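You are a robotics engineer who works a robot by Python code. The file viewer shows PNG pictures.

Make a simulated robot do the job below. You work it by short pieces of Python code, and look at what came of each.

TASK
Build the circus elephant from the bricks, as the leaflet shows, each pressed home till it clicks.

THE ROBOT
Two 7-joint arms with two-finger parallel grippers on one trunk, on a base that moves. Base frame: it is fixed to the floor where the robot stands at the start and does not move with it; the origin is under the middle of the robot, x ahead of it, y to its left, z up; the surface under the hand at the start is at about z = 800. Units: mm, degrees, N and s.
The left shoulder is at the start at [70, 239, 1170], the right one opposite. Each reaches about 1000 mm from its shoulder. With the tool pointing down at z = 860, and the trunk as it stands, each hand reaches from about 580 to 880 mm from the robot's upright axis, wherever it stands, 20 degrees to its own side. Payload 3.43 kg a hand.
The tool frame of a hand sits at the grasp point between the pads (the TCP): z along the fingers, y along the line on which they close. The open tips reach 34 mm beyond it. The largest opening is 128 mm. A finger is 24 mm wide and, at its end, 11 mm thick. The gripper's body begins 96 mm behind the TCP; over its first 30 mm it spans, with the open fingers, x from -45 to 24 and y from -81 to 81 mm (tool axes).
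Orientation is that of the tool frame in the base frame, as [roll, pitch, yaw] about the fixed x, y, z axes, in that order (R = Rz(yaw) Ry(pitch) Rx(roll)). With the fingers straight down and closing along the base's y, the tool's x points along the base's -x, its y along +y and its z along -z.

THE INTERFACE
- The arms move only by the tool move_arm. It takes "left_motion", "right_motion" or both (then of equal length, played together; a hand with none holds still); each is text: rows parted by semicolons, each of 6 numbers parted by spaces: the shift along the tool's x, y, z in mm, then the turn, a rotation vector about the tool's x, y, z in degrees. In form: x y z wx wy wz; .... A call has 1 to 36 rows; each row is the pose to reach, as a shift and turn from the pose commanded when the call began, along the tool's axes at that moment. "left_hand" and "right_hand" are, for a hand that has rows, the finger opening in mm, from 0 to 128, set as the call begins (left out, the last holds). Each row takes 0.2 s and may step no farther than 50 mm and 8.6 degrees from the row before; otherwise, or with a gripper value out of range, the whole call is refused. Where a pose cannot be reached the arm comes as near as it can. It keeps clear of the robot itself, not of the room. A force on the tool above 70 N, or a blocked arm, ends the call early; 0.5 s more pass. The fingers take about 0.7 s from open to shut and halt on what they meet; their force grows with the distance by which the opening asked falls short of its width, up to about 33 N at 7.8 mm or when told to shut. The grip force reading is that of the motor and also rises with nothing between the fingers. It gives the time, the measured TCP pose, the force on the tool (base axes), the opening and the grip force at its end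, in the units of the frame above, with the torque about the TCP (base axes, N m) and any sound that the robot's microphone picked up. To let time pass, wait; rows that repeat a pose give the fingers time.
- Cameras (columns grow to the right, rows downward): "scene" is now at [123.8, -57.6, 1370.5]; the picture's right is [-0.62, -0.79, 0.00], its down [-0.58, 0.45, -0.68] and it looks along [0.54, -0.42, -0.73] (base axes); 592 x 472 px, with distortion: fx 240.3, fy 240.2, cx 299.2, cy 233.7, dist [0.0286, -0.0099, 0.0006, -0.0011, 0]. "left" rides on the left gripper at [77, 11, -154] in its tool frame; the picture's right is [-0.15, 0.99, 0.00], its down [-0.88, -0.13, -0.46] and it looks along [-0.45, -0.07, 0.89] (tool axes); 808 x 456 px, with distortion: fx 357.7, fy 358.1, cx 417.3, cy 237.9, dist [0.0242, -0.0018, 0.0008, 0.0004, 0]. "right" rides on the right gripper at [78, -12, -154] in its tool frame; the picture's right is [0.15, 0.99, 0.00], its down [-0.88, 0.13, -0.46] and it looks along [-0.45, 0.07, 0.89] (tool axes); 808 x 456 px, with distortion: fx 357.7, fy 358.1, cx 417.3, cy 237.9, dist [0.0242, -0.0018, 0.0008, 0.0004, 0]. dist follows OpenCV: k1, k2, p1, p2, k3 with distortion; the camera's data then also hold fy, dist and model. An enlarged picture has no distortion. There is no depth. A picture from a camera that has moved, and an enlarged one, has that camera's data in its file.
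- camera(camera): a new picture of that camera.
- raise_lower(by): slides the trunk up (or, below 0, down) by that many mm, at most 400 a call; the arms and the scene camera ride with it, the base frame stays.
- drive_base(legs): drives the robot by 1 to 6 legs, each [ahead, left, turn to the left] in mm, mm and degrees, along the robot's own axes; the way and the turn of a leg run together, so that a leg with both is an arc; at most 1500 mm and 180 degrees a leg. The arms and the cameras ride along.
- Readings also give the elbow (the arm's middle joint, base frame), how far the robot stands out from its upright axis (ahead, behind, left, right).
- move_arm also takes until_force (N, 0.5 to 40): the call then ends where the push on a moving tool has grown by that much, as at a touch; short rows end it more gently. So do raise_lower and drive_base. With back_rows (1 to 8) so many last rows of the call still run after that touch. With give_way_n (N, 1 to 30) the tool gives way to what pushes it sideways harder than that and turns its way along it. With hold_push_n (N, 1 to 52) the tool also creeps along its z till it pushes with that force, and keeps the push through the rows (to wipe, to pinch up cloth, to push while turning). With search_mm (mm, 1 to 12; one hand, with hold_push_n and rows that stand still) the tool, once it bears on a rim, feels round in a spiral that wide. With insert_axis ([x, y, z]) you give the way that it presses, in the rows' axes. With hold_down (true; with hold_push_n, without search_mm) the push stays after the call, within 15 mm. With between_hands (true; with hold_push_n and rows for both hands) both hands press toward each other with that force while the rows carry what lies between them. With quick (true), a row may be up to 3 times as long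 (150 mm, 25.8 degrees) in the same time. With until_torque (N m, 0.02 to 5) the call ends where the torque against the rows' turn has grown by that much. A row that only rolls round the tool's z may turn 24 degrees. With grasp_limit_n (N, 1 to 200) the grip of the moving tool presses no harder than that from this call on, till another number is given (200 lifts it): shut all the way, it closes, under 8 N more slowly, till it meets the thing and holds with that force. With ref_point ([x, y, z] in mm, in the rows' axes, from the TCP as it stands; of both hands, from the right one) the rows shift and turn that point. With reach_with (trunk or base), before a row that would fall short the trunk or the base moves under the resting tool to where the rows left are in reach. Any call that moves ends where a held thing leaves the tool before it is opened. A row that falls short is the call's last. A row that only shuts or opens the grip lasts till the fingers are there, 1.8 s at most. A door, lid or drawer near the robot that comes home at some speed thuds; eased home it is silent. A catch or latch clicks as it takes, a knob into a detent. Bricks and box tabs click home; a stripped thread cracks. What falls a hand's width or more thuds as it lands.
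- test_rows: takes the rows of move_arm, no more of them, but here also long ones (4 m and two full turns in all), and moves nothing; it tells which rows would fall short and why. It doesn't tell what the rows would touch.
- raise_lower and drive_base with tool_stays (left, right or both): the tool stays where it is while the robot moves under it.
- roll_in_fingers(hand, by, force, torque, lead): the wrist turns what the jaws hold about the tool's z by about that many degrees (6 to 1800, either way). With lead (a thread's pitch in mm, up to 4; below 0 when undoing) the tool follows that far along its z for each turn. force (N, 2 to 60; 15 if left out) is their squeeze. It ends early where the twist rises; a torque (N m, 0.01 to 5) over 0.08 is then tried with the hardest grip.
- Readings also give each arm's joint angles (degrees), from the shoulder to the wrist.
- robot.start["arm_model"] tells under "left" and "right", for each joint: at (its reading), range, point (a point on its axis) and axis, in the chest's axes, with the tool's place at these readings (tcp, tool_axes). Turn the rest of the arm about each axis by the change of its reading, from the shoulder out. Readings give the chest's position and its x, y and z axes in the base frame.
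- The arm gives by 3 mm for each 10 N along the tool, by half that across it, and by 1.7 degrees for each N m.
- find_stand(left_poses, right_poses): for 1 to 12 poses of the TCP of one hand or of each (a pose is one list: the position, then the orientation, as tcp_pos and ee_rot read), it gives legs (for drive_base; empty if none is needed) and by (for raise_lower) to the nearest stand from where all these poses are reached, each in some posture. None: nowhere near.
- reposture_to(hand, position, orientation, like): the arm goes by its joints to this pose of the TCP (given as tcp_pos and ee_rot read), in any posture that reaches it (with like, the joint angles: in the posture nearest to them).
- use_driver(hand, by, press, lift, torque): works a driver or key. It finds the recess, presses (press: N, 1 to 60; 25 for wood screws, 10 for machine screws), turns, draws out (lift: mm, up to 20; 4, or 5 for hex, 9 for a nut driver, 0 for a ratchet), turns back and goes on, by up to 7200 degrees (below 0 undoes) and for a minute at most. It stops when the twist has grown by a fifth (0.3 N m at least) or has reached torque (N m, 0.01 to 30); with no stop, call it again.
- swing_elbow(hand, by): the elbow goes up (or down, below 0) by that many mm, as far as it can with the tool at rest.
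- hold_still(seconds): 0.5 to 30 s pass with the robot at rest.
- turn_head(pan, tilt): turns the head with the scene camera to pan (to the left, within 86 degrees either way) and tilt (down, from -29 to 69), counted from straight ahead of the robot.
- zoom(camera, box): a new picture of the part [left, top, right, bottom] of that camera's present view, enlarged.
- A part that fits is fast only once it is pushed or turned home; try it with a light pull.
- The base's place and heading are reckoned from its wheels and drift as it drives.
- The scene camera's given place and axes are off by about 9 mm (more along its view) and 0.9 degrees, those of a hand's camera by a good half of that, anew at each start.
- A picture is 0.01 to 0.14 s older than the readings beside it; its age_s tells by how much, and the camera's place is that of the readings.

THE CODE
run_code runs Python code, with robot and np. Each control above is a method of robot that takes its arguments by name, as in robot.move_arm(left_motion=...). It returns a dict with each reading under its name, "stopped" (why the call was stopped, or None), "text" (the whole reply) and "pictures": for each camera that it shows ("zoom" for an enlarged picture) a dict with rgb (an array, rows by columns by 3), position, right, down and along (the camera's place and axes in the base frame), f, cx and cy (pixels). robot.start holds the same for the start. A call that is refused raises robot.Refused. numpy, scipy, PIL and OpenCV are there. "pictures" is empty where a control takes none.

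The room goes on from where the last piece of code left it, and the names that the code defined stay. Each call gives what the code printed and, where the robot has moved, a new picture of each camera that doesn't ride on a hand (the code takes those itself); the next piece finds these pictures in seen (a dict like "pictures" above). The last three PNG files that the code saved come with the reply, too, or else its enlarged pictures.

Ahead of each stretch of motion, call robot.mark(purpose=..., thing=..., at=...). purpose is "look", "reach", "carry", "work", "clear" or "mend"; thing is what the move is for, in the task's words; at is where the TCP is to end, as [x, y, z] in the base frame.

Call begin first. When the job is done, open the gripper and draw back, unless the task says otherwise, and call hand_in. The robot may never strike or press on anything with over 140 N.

Request:
begin()

```text
The code runs in /workdir/runs/start0.
time_s: 0.0
left_tcp_pos: [515.1, -87.9, 1103.4]
left_ee_rot: [180.0, 0.0, -179.9]
left_wrist_force: [0.9, 0.3, 0.2]
left_wrist_torque: [-0.03, -0.01, 0.01]
left_opening: 128.0
left_grip_force: 0.1
left_joint angles: [114.1, 5.7, -93.7, 93.9, -66.3, 87.3, -93.1]
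left_elbow: [465.4, 250.1, 1342.6]
right_tcp_pos: [343.8, -522.9, 1058.2]
right_ee_rot: [179.9, -0.1, -179.9]
right_wrist_force: [0.1, 0.7, -0.9]
right_wrist_torque: [-0.01, 0.03, 0.0]
right_opening: 128.0
right_grip_force: 0.1
right_joint angles: [47.0, 101.2, -30.5, 126.7, -73.7, 98.8, -149.2]
right_elbow: [39.9, -664.0, 1232.7]
trunk travel left (down, up): [-650.0, 290.0]
robot x, y, heading: [-0.2, -0.7, -0.0]
stands out: [571.0, 299.0, 313.0, 744.0]
chest position: [3.7, -2.6, 1170.5]
chest axes: [[1.0, 0.0, -0.0029], [0.0, 1.0, 0.0023], [0.0029, -0.0023, 1.0]]
head pan, tilt: [-38.0, 46.8]
at 0 s; pictures: scene
```

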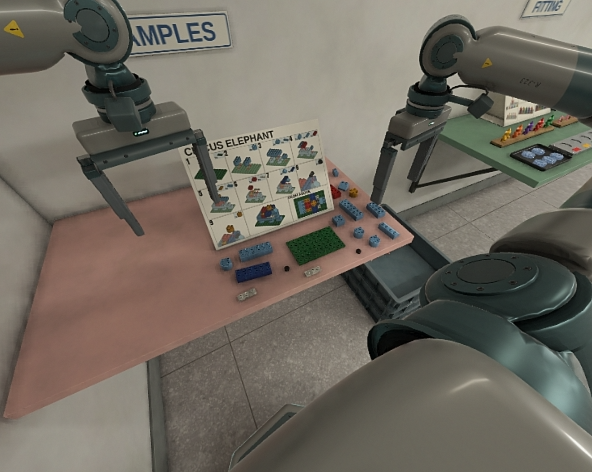

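```python
print(robot.start.keys())
for k,v in robot.start.items():
    if k not in('pictures','text'): print(k,v)
from PIL import Image
def save(p,name):
    Image.fromarray(p['rgb']).save(name)
z=robot.zoom(camera='scene',box=[175,115,345,255])
print(z.keys(), z['text'])
p=z['pictures']['zoom']; print({k:v for k,v in p.items() if k!='rgb'}, p['rgb'].shape)
save(p,'leaf.png')
z2=robot.zoom(camera='scene',box=[205,150,425,320]);save(z2['pictures']['zoom'],'bricks.png')
```

```text
dict_keys(['stopped', 'text', 'time_s', 'left_tcp_pos', 'left_ee_rot', 'left_wrist_force', 'left_wrist_torque', 'left_opening', 'left_grip_force', 'left_joint angles', 'left_elbow', 'right_tcp_pos', 'right_ee_rot', 'right_wrist_force', 'right_wrist_torque', 'right_opening', 'right_grip_force', 'right_joint angles', 'right_elbow', 'trunk travel left (down, up)', 'robot x, y, heading', 'stands out', 'chest position', 'chest axes', 'head pan, tilt', 'pictures', 'arm_model'])
stopped None
time_s 0.0
left_tcp_pos [515.1, -87.9, 1103.4]
left_ee_rot [180.0, 0.0, -179.9]
left_wrist_force [0.9, 0.3, 0.2]
left_wrist_torque [-0.03, -0.01, 0.01]
left_opening 128.0
left_grip_force 0.1
left_joint angles [114.1, 5.7, -93.7, 93.9, -66.3, 87.3, -93.1]
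left_elbow [465.4, 250.1, 1342.6]
right_tcp_pos [343.8, -522.9, 1058.2]
right_ee_rot [179.9, -0.1, -179.9]
right_wrist_force [0.1, 0.7, -0.9]
right_wrist_torque [-0.01, 0.03, 0.0]
right_opening 128.0
right_grip_force 0.1
right_joint angles [47.0, 101.2, -30.5, 126.7, -73.7, 98.8, -149.2]
right_elbow [39.9, -664.0, 1232.7]
trunk travel left (down, up) [-650.0, 290.0]
robot x, y, heading [-0.2, -0.7, -0.0]
stands out [571.0, 299.0, 313.0, 744.0]
chest position [3.7, -2.6, 1170.5]
chest axes [[1.0, 0.0, -0.0029], [0.0, 1.0, 0.0023], [0.0029, -0.0023, 1.0]]
head pan, tilt [-38.0, 46.8]
arm_model {'left': {'at': [114.13, 5.74, -93.71, 93.88, -66.25, 87.26, -93.11], 'range': [[-66.0, 170.0], [-23.0, 147.0], [-147.0, 147.0], [2.0, 144.0], [-164.0, 164.0], [-115.0, 115.0], [-172.0, 172.0]], 'point': [[66.6, 166.0, 0.2], [66.6, 242.1, 0.0], [183.1, 255.1, 52.6], [458.9, 252.9, 174.8], [494.7, 146.6, 183.4], [507.5, -81.7, 173.5], [507.8, -82.0, 118.5]], 'axis': [[0.0, -1.0, 0.0023], [-0.4114, 0.0021, 0.9114], [-0.9069, -0.1009, -0.4092], [0.4047, 0.0624, -0.9123], [-0.056, 0.9975, 0.0434], [0.9984, 0.0558, 0.0053], [-0.0055, 0.0041, 1.0]], 'slides': [False, False, False, False, False, False, False], 'tcp': [508.8, -82.7, -62.5], 'tool_axes': [[-1.0, -0.0015, -0.0055], [-0.0015, 1.0, -0.0041], [0.0055, -0.0041, -1.0]]}, 'right': {'at': [47.04, 101.2, -30.5, 126.67, -73.66, 98.84, -149.17], 'range': [[-66.0, 170.0], [-23.0, 147.0], [-147.0, 147.0], [2.0, 144.0], [-164.0, 164.0], [-115.0, 115.0], [-172.0, 172.0]], 'point': [[66.6, -160.6, 0.9], [66.6, -236.8, 1.1], [48.2, -362.8, 18.3], [36.5, -660.1, 68.2], [142.6, -633.1, 94.3], [336.6, -517.0, 129.9], [336.9, -517.2, 74.9]], 'axis': [[0.0, -1.0, 0.0023], [-0.6793, -0.0017, -0.7338], [-0.1426, -0.9806, 0.1342], [-0.2755, 0.1696, 0.9462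], [0.8477, 0.507, 0.1559], [-0.5125, 0.8587, -0.0057], [0.005, -0.0037, -1.0]], 'slides': [False, False, False, False, False, False, False], 'tcp': [337.8, -517.9, -106.1], 'tool_axes': [[-1.0, 0.0, -0.005], [0.0, 1.0, -0.0037], [0.005, -0.0037, -1.0]]}}
dict_keys(['stopped', 'text', '3.42 times; it has an f, cx and cy of its own', 'pictures']) 3.42 times; it has an f, cx and cy of its own
{'position': array([ 123.8,  -57.6, 1370.5]), 'right': array([-0.6153, -0.7883,  0.    ]), 'down': array([-0.577 ,  0.4504, -0.6813]), 'along': array([ 0.5371, -0.4193, -0.732 ]), 'f': 821.2, 'cx': 428.1, 'cy': 403.4, 'age_s': 0.042} (476, 592, 3)
at 0 s; pictures: leaf.png, bricks.png
```

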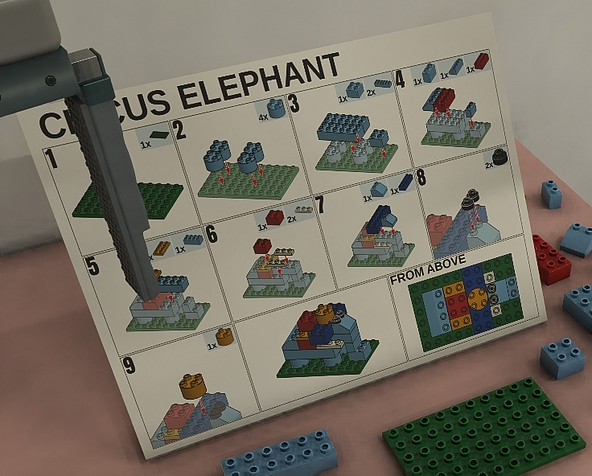

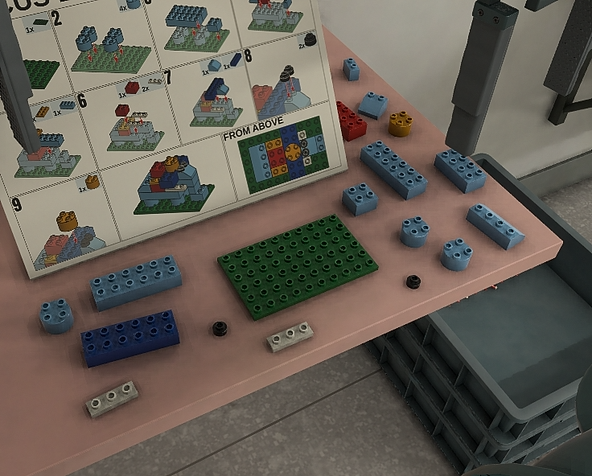

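```python
l=robot.camera(camera='left'); r=robot.camera(camera='right')
save(l['pictures']['left'],'l.png'); save(r['pictures']['right'],'r.png')
for p in (l['pictures']['left'],r['pictures']['right']): print({k:v for k,v in p.items() if k!='rgb'})
print(l['text'])
```

```text
{'position': array([ 437.8,  -74.1, 1256.4]), 'right': array([ 1.468e-01,  9.891e-01, -2.000e-04]), 'down': array([ 0.8804, -0.1306,  0.4559]), 'along': array([ 0.4509, -0.067 , -0.89  ]), 'f': 357.7, 'cx': 417.3, 'cy': 237.9, 'fy': 358.1, 'dist': array([ 0.0242, -0.0018,  0.0008,  0.0004,  0.    ]), 'model': 'radial', 'age_s': 0.04}
{'position': array([ 267.7, -533.7, 1213.9]), 'right': array([-0.1461,  0.9892,  0.0014]), 'down': array([0.8811, 0.1295, 0.4549]), 'along': array([ 0.4498,  0.0677, -0.8906]), 'f': 357.7, 'cx': 417.3, 'cy': 237.9, 'fy': 358.1, 'dist': array([ 0.0242, -0.0018,  0.0008,  0.0004,  0.    ]), 'model': 'radial', 'age_s': 0.051}
taken
at 0 s; pictures: l.png, r.png
```

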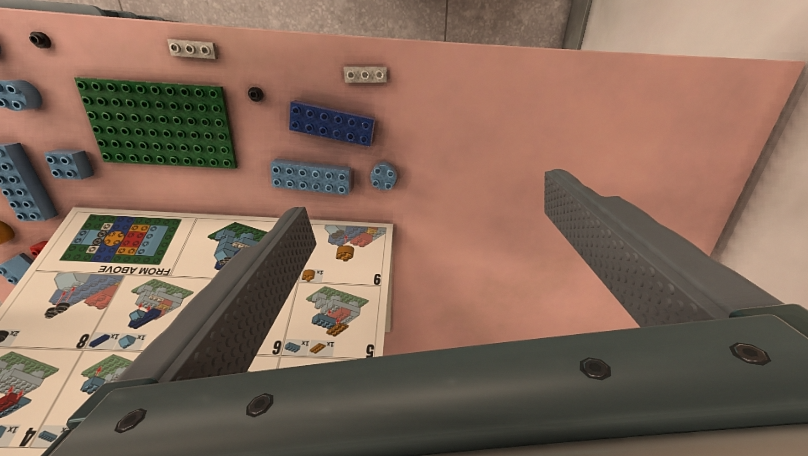

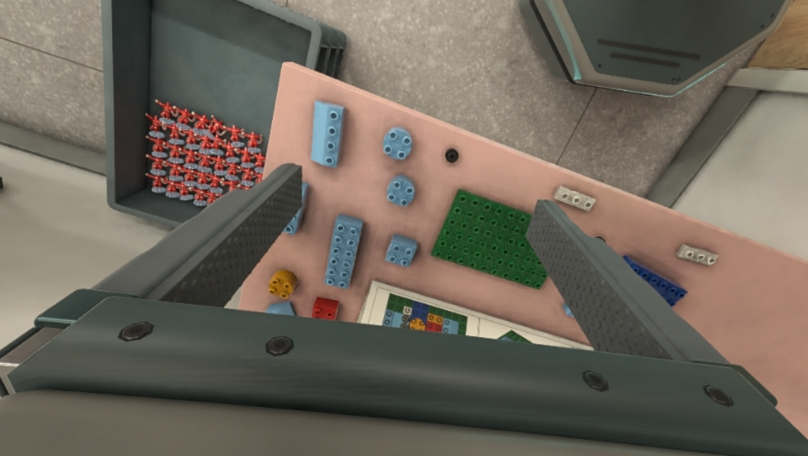

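```python
def zoom(cam,box,name=None,scale=1):
    z=robot.zoom(camera=cam,box=list(box))['pictures']['zoom']
    if name:
        im=Image.fromarray(z['rgb'])
        if scale!=1: im=im.resize((int(im.width*scale),int(im.height*scale)),Image.LANCZOS)
        im.save(name)
    return z
a=zoom('scene',[180,130,280,210],'a.png',2)
b=zoom('scene',[235,118,335,198],'b.png',2)
c=zoom('scene',[235,165,335,245],'c.png',2)
print(a['f'],b['f'])
```

```text
1434.6 1426.6
at 0 s; pictures: a.png, b.png, c.png
```

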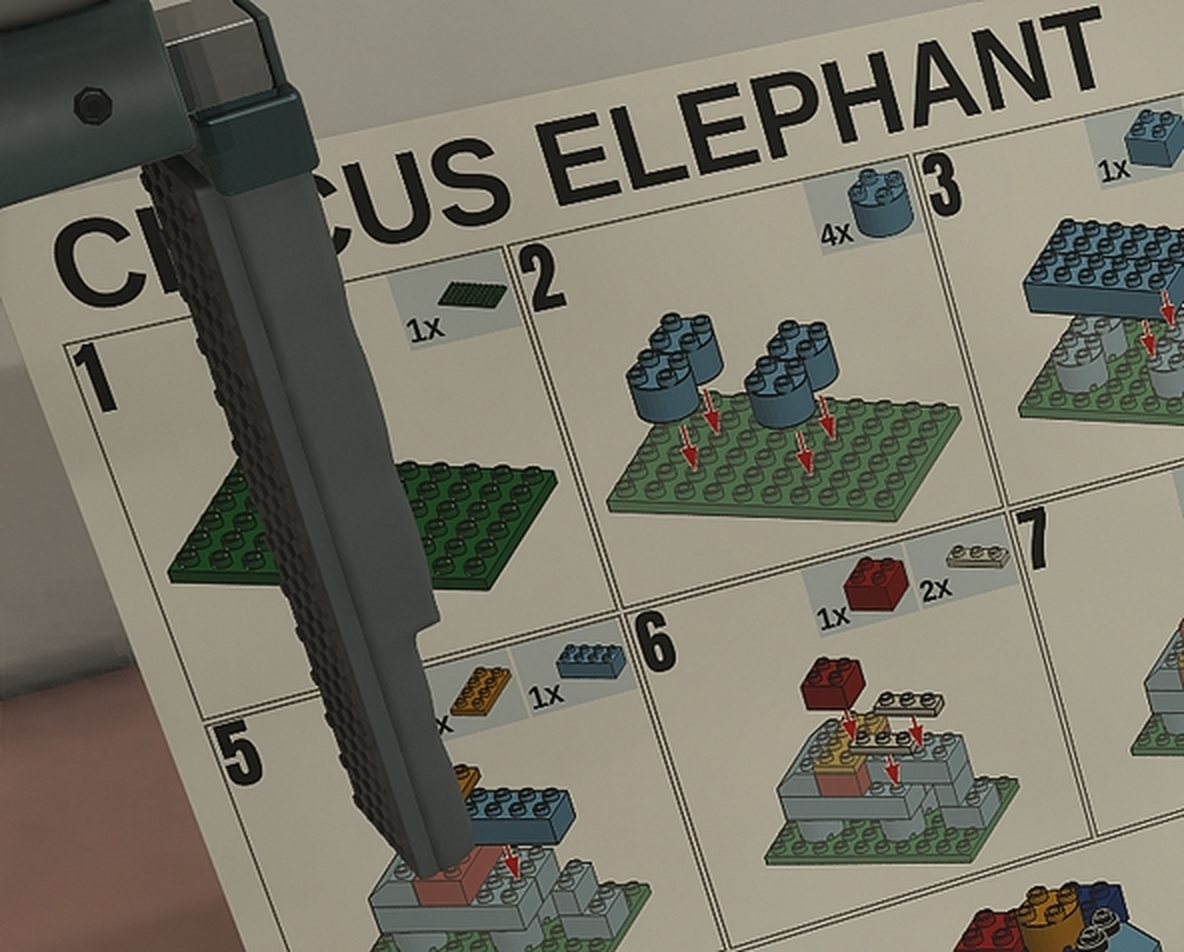

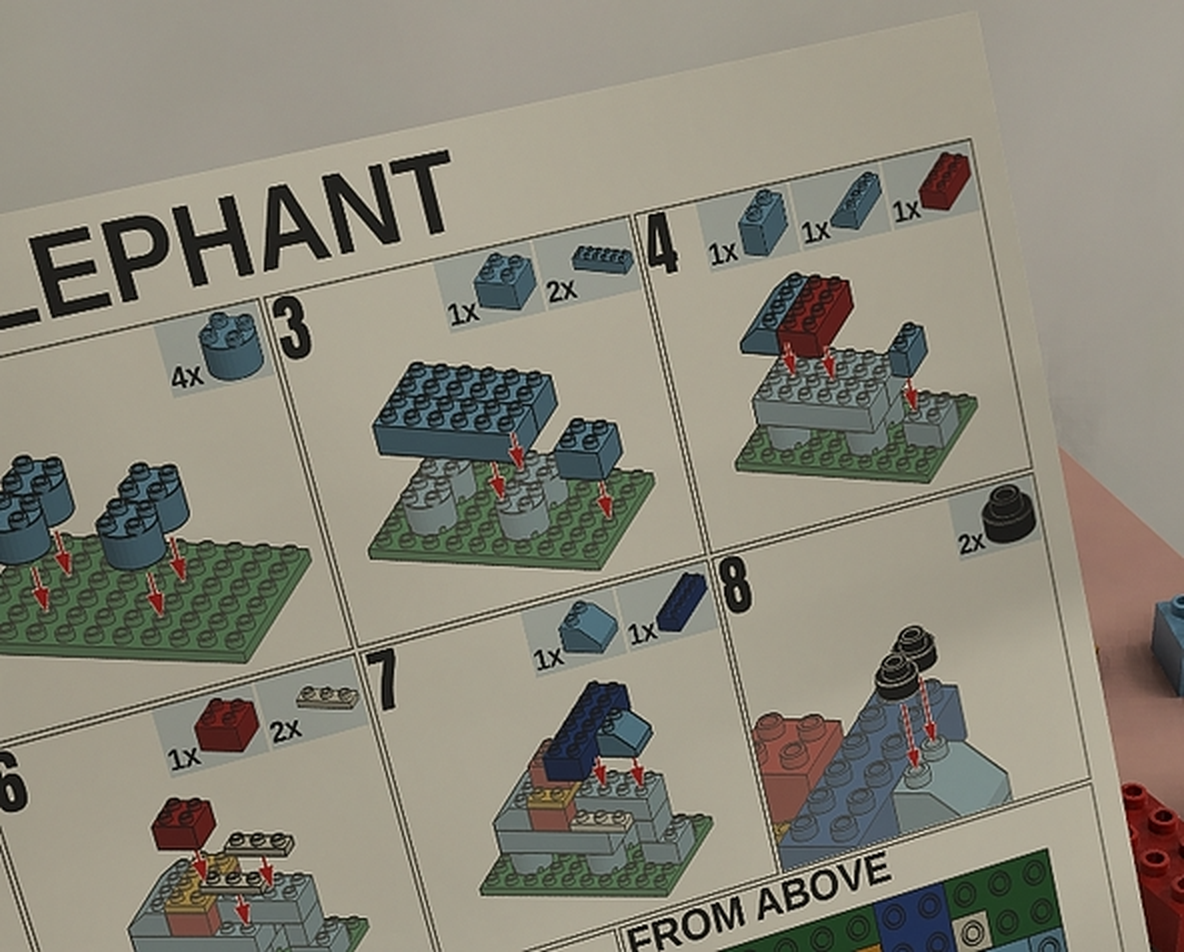

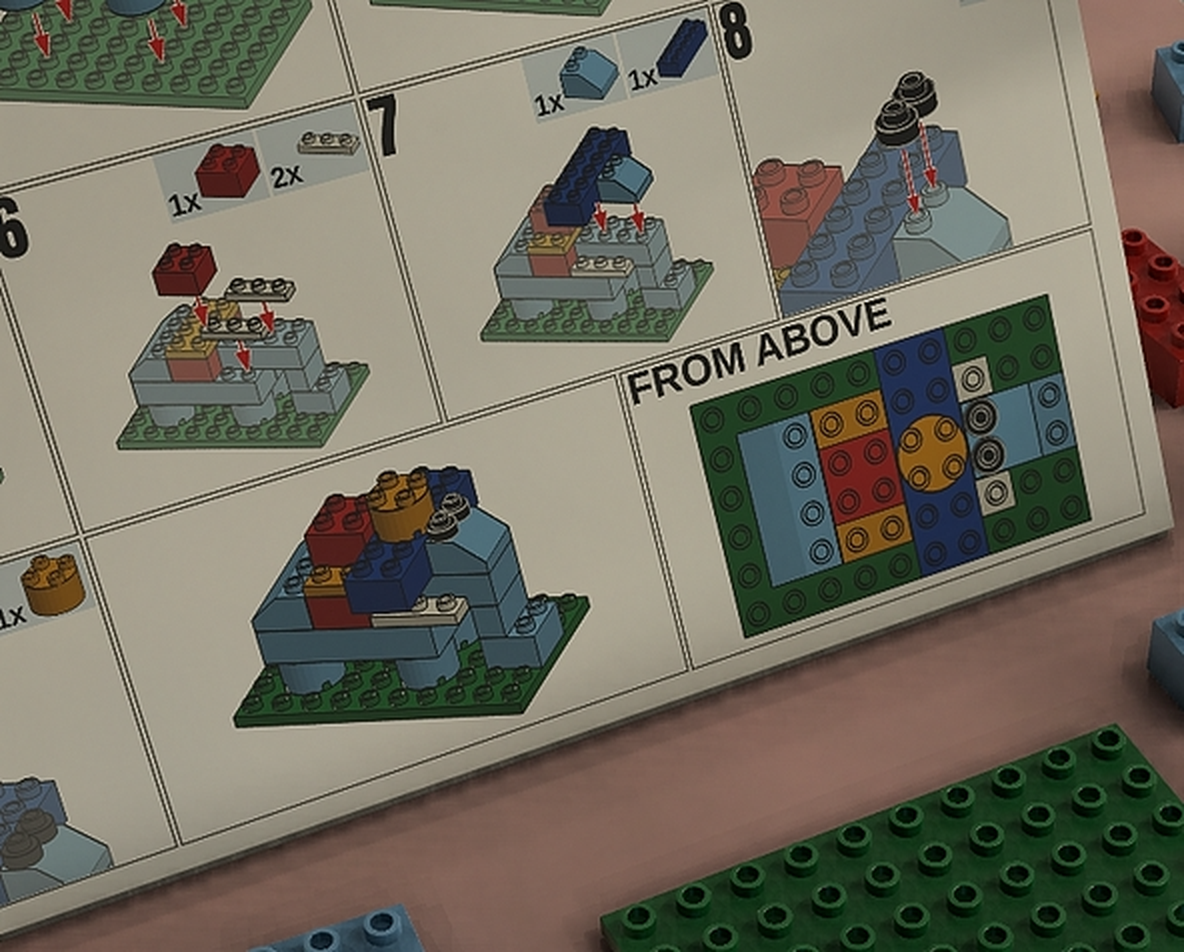

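```python
def zoomr(cam,box,name,scale=1,rot=180):
    z=robot.zoom(camera=cam,box=list(box))['pictures']['zoom']
    im=Image.fromarray(z['rgb']).rotate(rot,expand=True)
    if scale!=1: im=im.resize((int(im.width*scale),int(im.height*scale)),Image.LANCZOS)
    im.save(name); return z
zoomr('left',[270,275,405,365],'a.png',1.5)
zoomr('left',[50,205,200,290],'b.png',1.5)
zoomr('left',[80,270,215,360],'c.png',1.5)
```

```text
at 0 s; pictures: a.png, b.png, c.png
```

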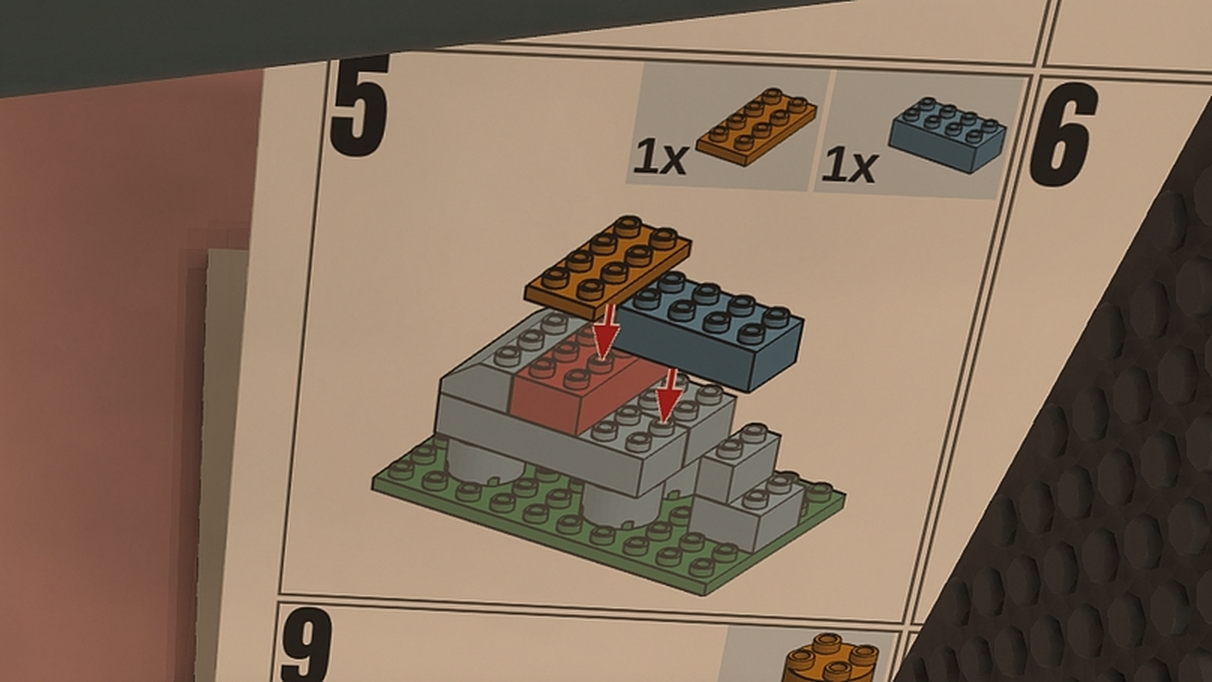

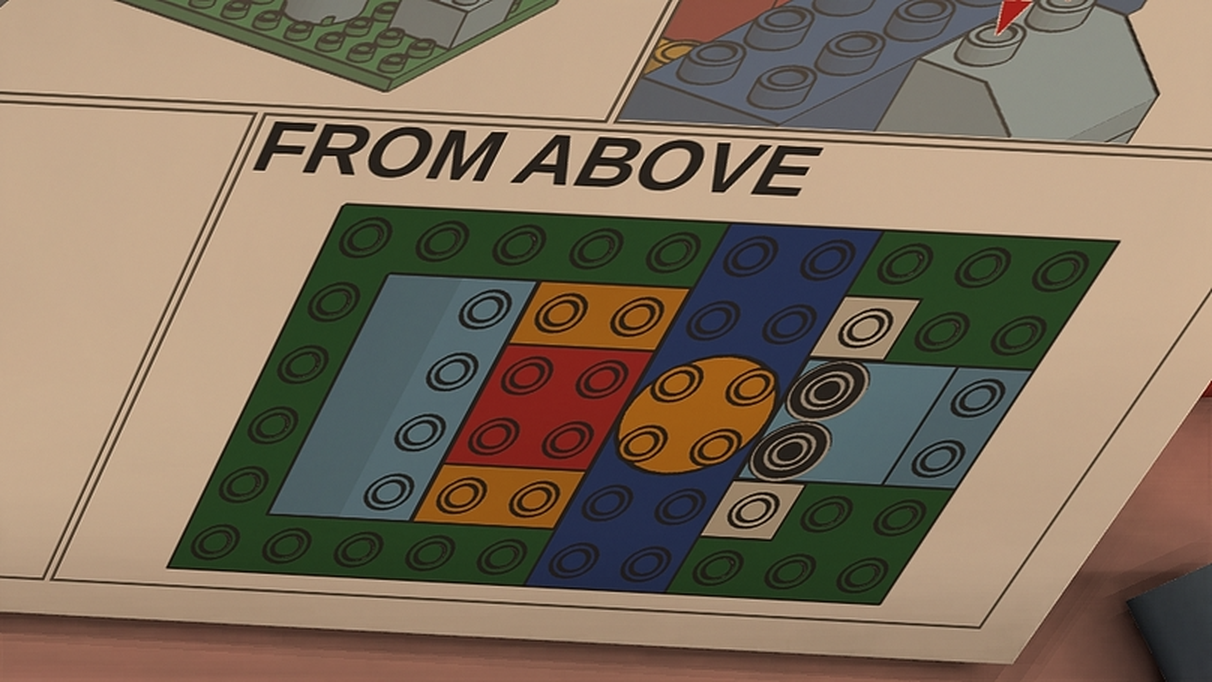

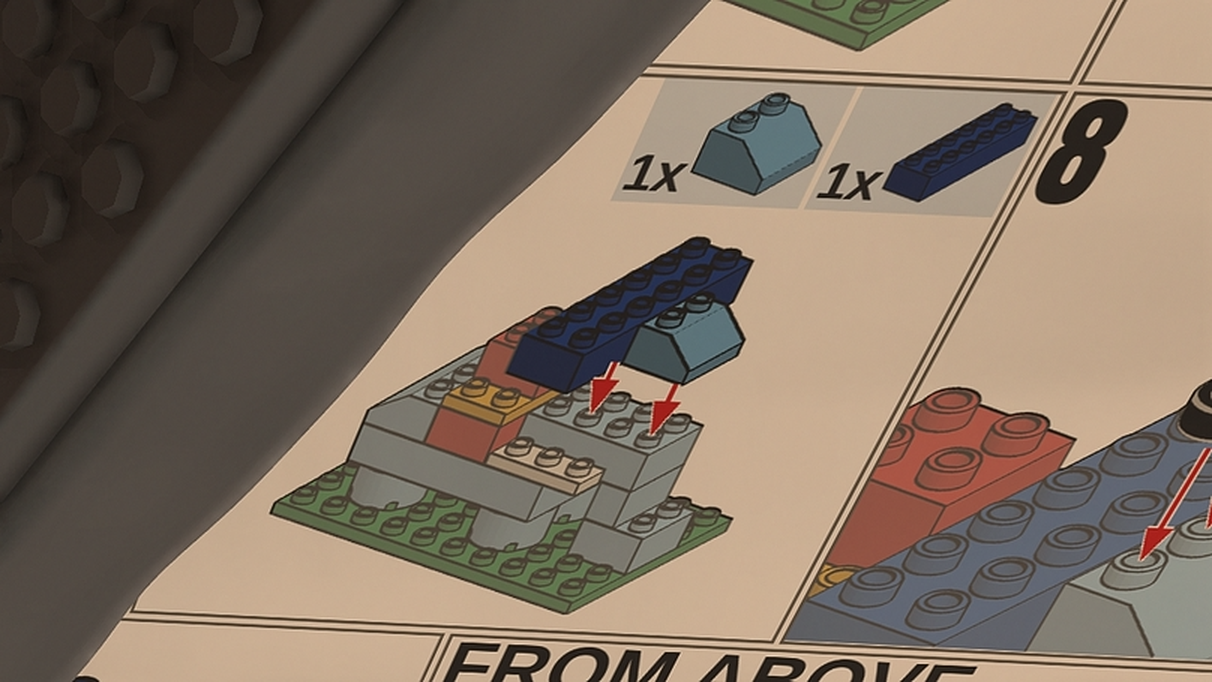

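```python
import cv2
from scipy.spatial.transform import Rotation as Rot
def proj(p,P):
    P=np.atleast_2d(np.asarray(P,float)); d=P-p['position']
    x=d@p['right']; y=d@p['down']; z=d@p['along']
    x=x/z; y=y/z
    if 'dist' in p and p['dist'] is not None:
        k1,k2,p1,p2,k3=p['dist']; r2=x*x+y*y
        f=1+k1*r2+k2*r2*r2+k3*r2**3
        x,y=x*f+2*p1*x*y+p2*(r2+2*x*x), y*f+p1*(r2+2*y*y)+2*p2*x*y
    return np.stack([p['f']*x+p['cx'],p.get('fy',p['f'])*y+p['cy']],-1)
def ray(p,uv):
    uv=np.atleast_2d(np.asarray(uv,float))
    if 'dist' in p and p['dist'] is not None:
        K=np.array([[p['f'],0,p['cx']],[0,p.get('fy',p['f']),p['cy']],[0,0,1]])
        n=cv2.undistortPoints(uv.reshape(-1,1,2),K,np.array(p['dist'])).reshape(-1,2)
    else:
        n=(uv-[p['cx'],p['cy']])/p['f']
    d=n[:,:1]*p['right']+n[:,1:]*p['down']+p['along']
    return d/np.linalg.norm(d,axis=1,keepdims=True)
def onz(p,uv,z):
    d=ray(p,uv); t=(z-p['position'][2])/d[:,2]
    return p['position']+d*t[:,None]
def ortho(p,z,x0,x1,y0,y1,s=1.5):
    # up = +x, left = +y
    xs=np.arange(x1,x0,-1/s); ys=np.arange(y1,y0,-1/s)
    X,Y=np.meshgrid(xs,ys,indexing='ij')
    uv=proj(p,np.stack([X.ravel(),Y.ravel(),np.full(X.size,z)],1)).reshape(*X.shape,2).astype(np.float32)
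    im=cv2.remap(p['rgb'],uv[...,0],uv[...,1],cv2.INTER_CUBIC)
    im=np.ascontiguousarray(im)
    for x in range(int(np.ceil(x0/50)*50),int(x1),50):
        r=int((x1-x)*s); cv2.line(im,(0,r),(8,r),(255,255,0),1); cv2.putText(im,str(x),(10,r+4),0,0.4,(255,255,0),1)
        for y in range(int(np.ceil(y0/50)*50),int(y1),50):
            c=int((y1-y)*s); cv2.circle(im,(c,r),1,(255,255,0),-1)
    for y in range(int(np.ceil(y0/50)*50),int(y1),50):
        c=int((y1-y)*s); cv2.putText(im,str(y),(c-15,12),0,0.4,(255,255,0),1)
    return im
L0=l['pictures']['left']; R0=r['pictures']['right']; S0=robot.start['pictures']['scene']
Sz=zoom('scene',[190,130,430,322])
for n,p in (('a',L0),('b',R0),('c',Sz)):
    Image.fromarray(ortho(p,800,200,850,-800,0,1.4)).save(n+'.png')
```

```text
at 0 s; pictures: a.png, b.png, c.png
```

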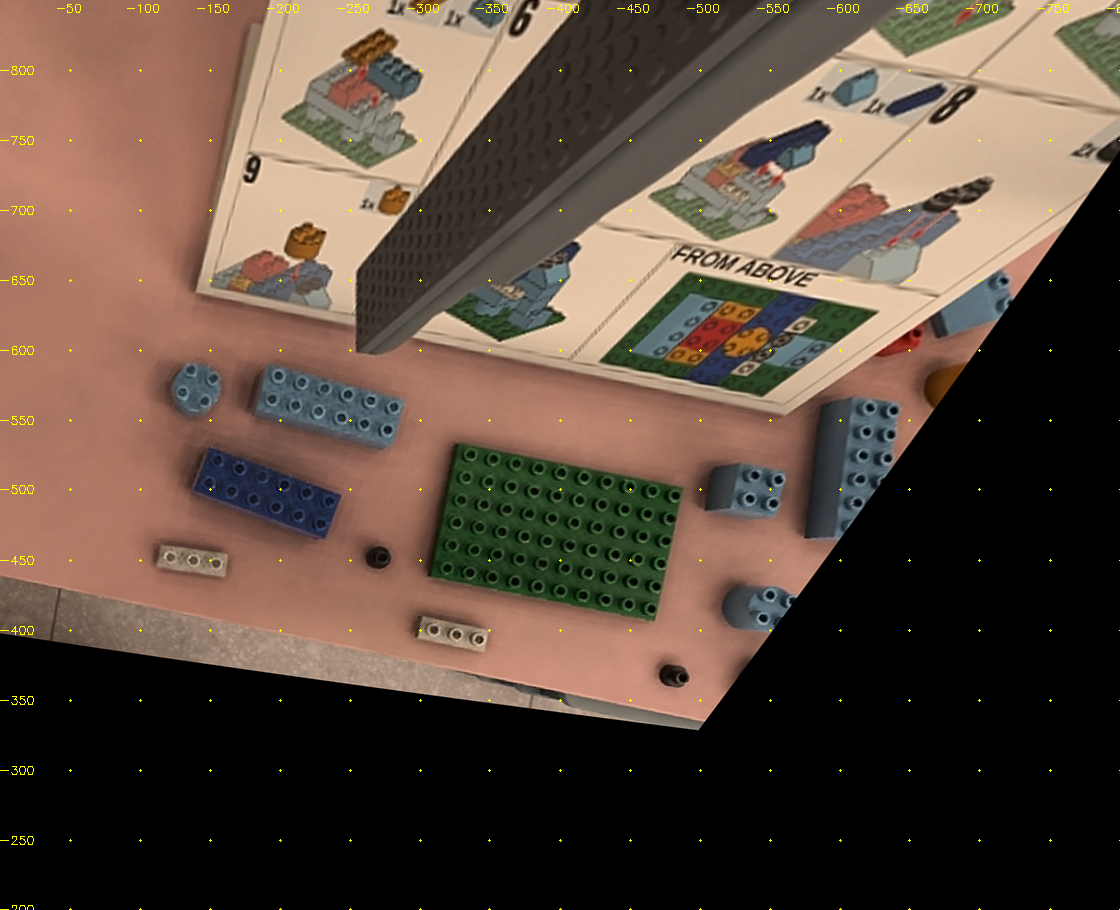

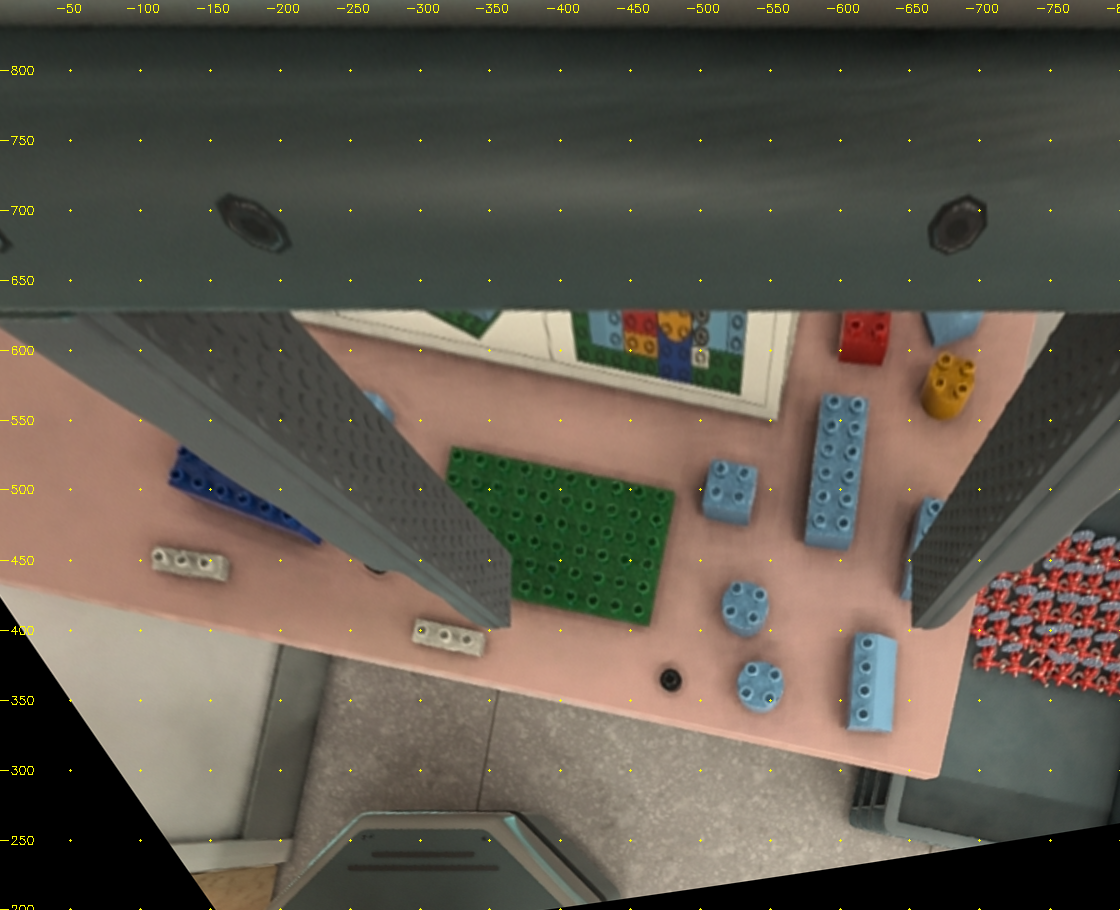

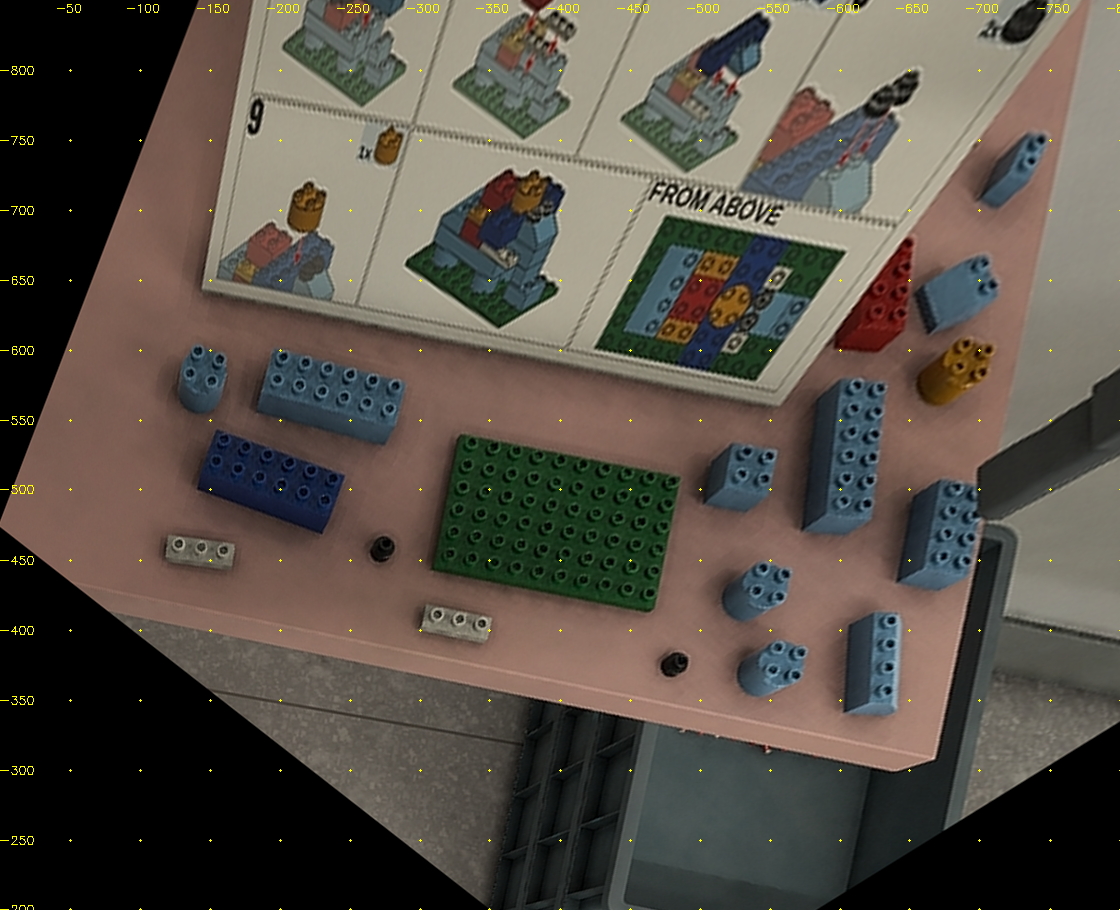

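```python
zoom('scene',[50,30,250,250],'a.png',1.7)
zoom('scene',[340,40,520,220],'b.png',1.7)
zoom('left',[250,180,385,260],'c.png',1.3)
```

```text
at 0 s; pictures: a.png, b.png, c.png
```

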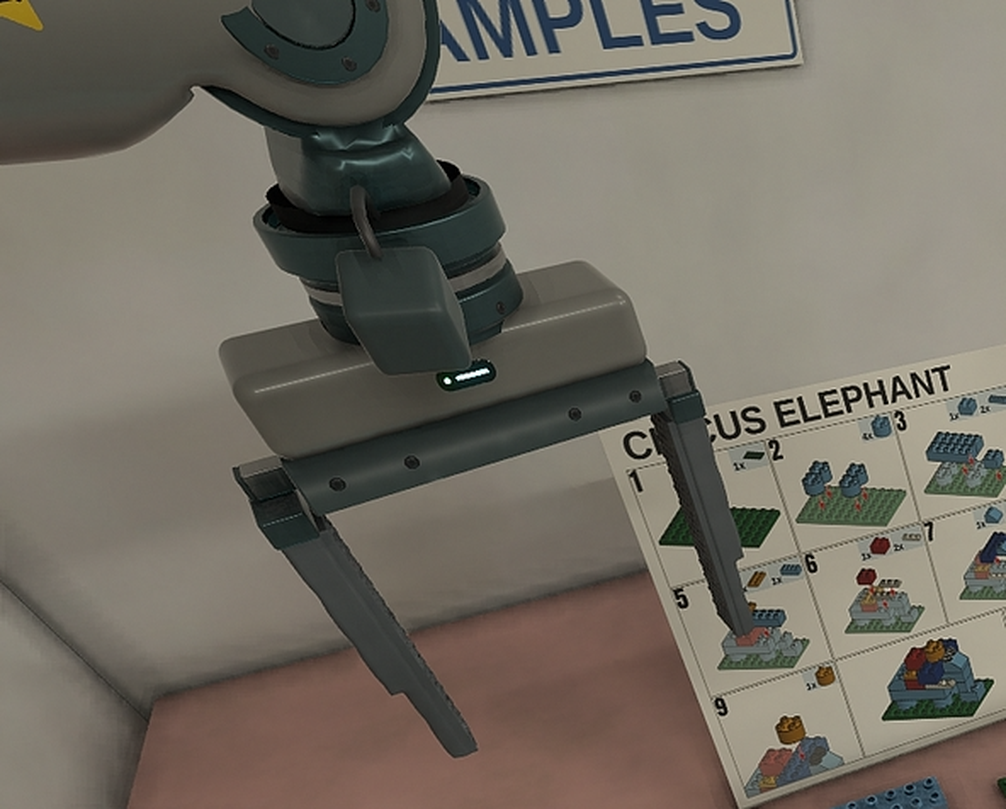

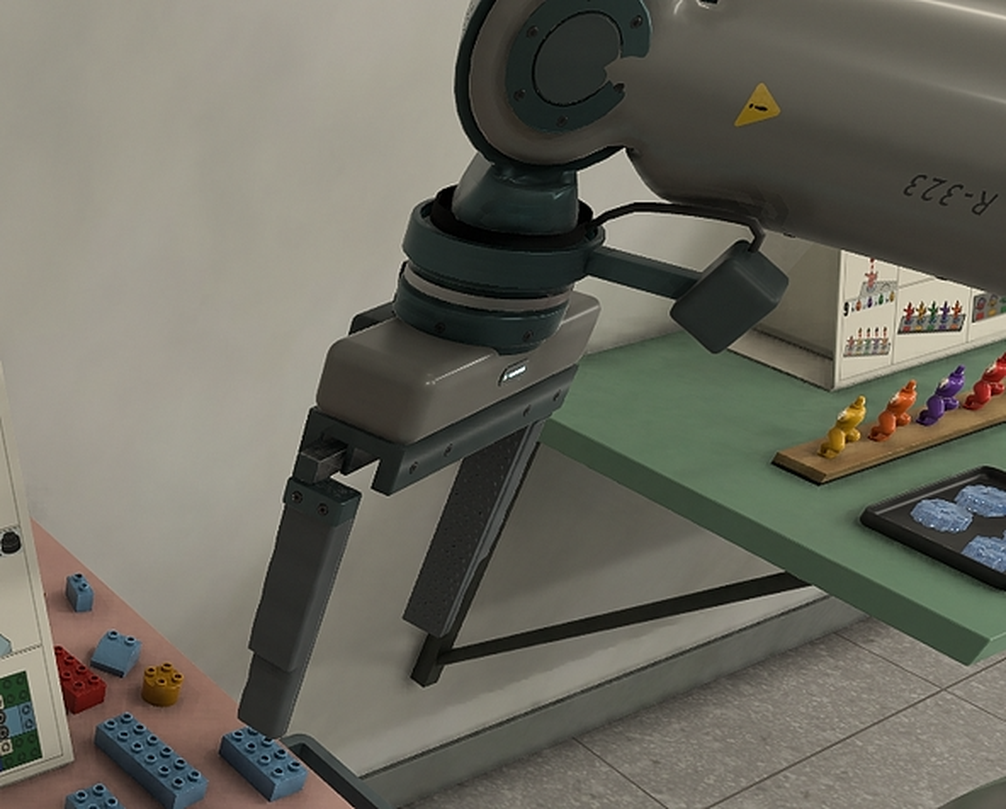

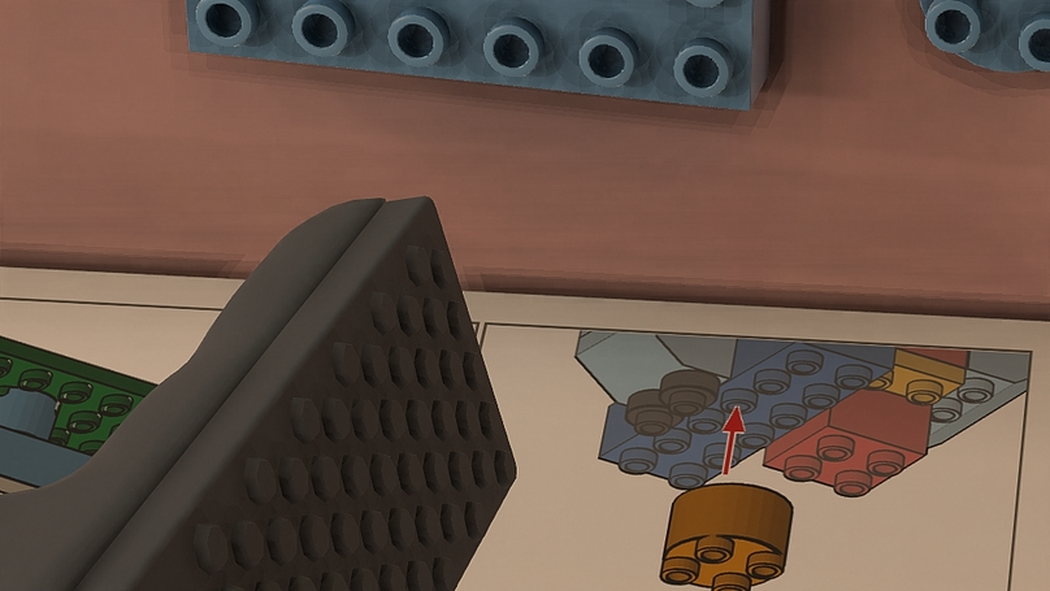

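```python
def tri(rays):
    A=np.zeros((3,3));bb=np.zeros(3)
    for o,d in rays:
        M=np.eye(3)-np.outer(d,d);A+=M;bb+=M@o
    X=np.linalg.solve(A,bb)
    return X,[np.linalg.norm(np.cross(X-o,d)) for o,d in rays]
BL=onz(c,[[0,0]],800)
br=onz(c,[[1172/2,527/2]],803)[0]; print('BR',br)
pl=z['pictures']['zoom']
bl=onz(pl,[[147,459]],803)[0]; print('BL',bl)
e=(br-bl)/np.linalg.norm(br-bl); print(np.linalg.norm(br-bl),np.degrees(np.arctan2(e[1],e[0])))
for nm,uv,base in (('TR',[489,13],br),('TL',[13,115],bl)):
    d=ray(pl,[uv])[0]; t=((base-pl['position'])@e)/(d@e); X=pl['position']+t*d
    print(nm,X,np.linalg.norm(X-base),np.degrees(np.arctan2(np.linalg.norm((X-base)[:2]),(X-base)[2])))
# table corners
print(onz(R0,[[285,62],[240,300]],800), onz(S0,[[413,237],[332,162],[52,222],[5,418],[150,195]],800))
# arm model
AM=robot.start['arm_model']
def fk(hand,q,full=False):
    m=AM[hand]; T=np.eye(4); pts=[];axs=[]
    for i in range(7):
        a=np.array(m['axis'][i]);a=a/np.linalg.norm(a);p=np.array(m['point'][i])
        pts.append(T[:3,:3]@p+T[:3,3]);axs.append(T[:3,:3]@a)
        R=Rot.from_rotvec(a*np.radians(q[i]-m['at'][i])).as_matrix()
        Ti=np.eye(4);Ti[:3,:3]=R;Ti[:3,3]=p-R@p
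        T=T@Ti
    P=T[:3,:3]@np.array(m['tcp'])+T[:3,3]; R=T[:3,:3]@np.array(m['tool_axes']).T
    return (P,R,pts,axs) if full else (P,R)
print(fk('right',AM['right']['at']))
def Rdown(yaw): return Rot.from_euler('xyz',[180,0,yaw],degrees=True).as_matrix()
import time
for hand in ('right','left'):
  for P in ([470,-395,850],[448,-137,836],[712,-710,836],[360,-622,836]):
    out=[]
    for yaw in (168,78,-102,-12):
        f=robot.find_stand(**{hand+'_poses':[P+[180,0,yaw]]})
        out.append((f.get('legs'),f.get('by')))
    print(hand,P,out)
print(f['text'])
```

```text
BR [ 557.39179103 -553.18304759  803.        ]
BL [ 640.63117737 -144.36443717  803.        ]
417.2067253332952 -101.50865316715259
TR [ 705.74529817 -583.38924316 1060.36121622] 298.5899746260313 30.46694490214105
TL [ 679.21989566 -152.22146997 1110.04751364] 309.5625910441586 7.3085891746017015
[[ 295.1042766  -667.0877773   800.        ]
 [ 610.54004615 -735.98943444  800.        ]] [[ 307.87076713 -661.7235898   800.        ]
 [ 797.88318384 -770.28798386  800.        ]
 [1090.22375582  229.93572911  800.        ]
 [ 509.58094902  337.99227115  800.        ]
 [1045.3323957   -64.40075973  800.        ]]
(array([ 337.8, -517.9, -106.1]), array([[-1.    ,  0.    ,  0.005 ],
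       [ 0.    ,  1.    , -0.0037],
       [-0.005 , -0.0037, -1.    ]]))
right [470, -395, 850] [([], 0.0), ([], 0.0), ([], 0.0), ([], 0.0)]
right [448, -137, 836] [([], 0.0), ([], 0.0), ([], 0.0), ([], 0.0)]
right [712, -710, 836] [([[150.0, -150.0, 0.0]], 0.0), ([[150.0, -150.0, 0.0]], 0.0), ([[150.0, -150.0, 0.0]], 0.0), ([[150.0, -150.0, 0.0]], 0.0)]
right [360, -622, 836] [([], 0.0), ([], 0.0), ([], 0.0), ([], 0.0)]
left [470, -395, 850] [([[75.0, -150.0, 0.0]], 0.0), ([[75.0, -150.0, 0.0]], 0.0), ([[75.0, -150.0, 0.0]], 0.0), ([[75.0, -150.0, 0.0]], 0.0)]
left [448, -137, 836] [([], 0.0), ([], 0.0), ([], 0.0), ([], 0.0)]
left [712, -710, 836] [([[375.0, -375.0, 0.0], [0.0, 0.0, -15.0]], 0.0), ([[375.0, -375.0, 0.0], [0.0, 0.0, -15.0]], 0.0), ([[375.0, -375.0, 0.0], [0.0, 0.0, -15.0]], 0.0), ([[375.0, -375.0, 0.0], [0.0, 0.0, -15.0]], 0.0)]
left [360, -622, 836] [([[0.0, -375.0, 0.0]], 0.0), ([[0.0, -375.0, 0.0]], 0.0), ([[0.0, -375.0, 0.0]], 0.0), ([[0.0, -375.0, 0.0]], 0.0)]
legs: [[0.0, -375.0, 0.0]]
by: 0.0
at 0 s; pictures: scene
```

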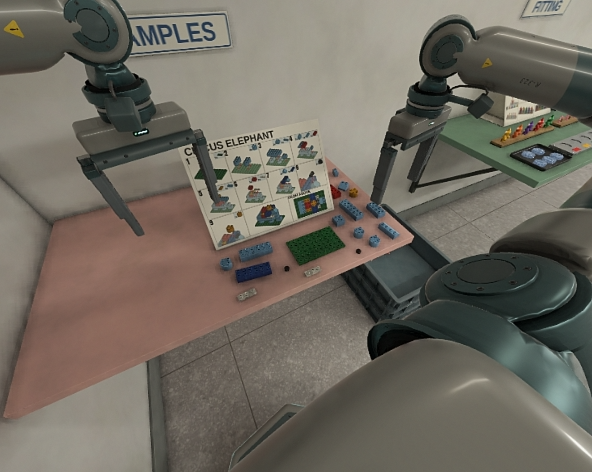

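```python
za=zoom('scene',[330,220,470,340],'a.png',1.5)
zb=zoom('right',[0,0,420,240],'b.png',1.3)
Image.fromarray(ortho(R0,0,-300,900,-1500,300,0.6)).save('c.png')
```

```text
at 0 s; pictures: a.png, b.png, c.png
```

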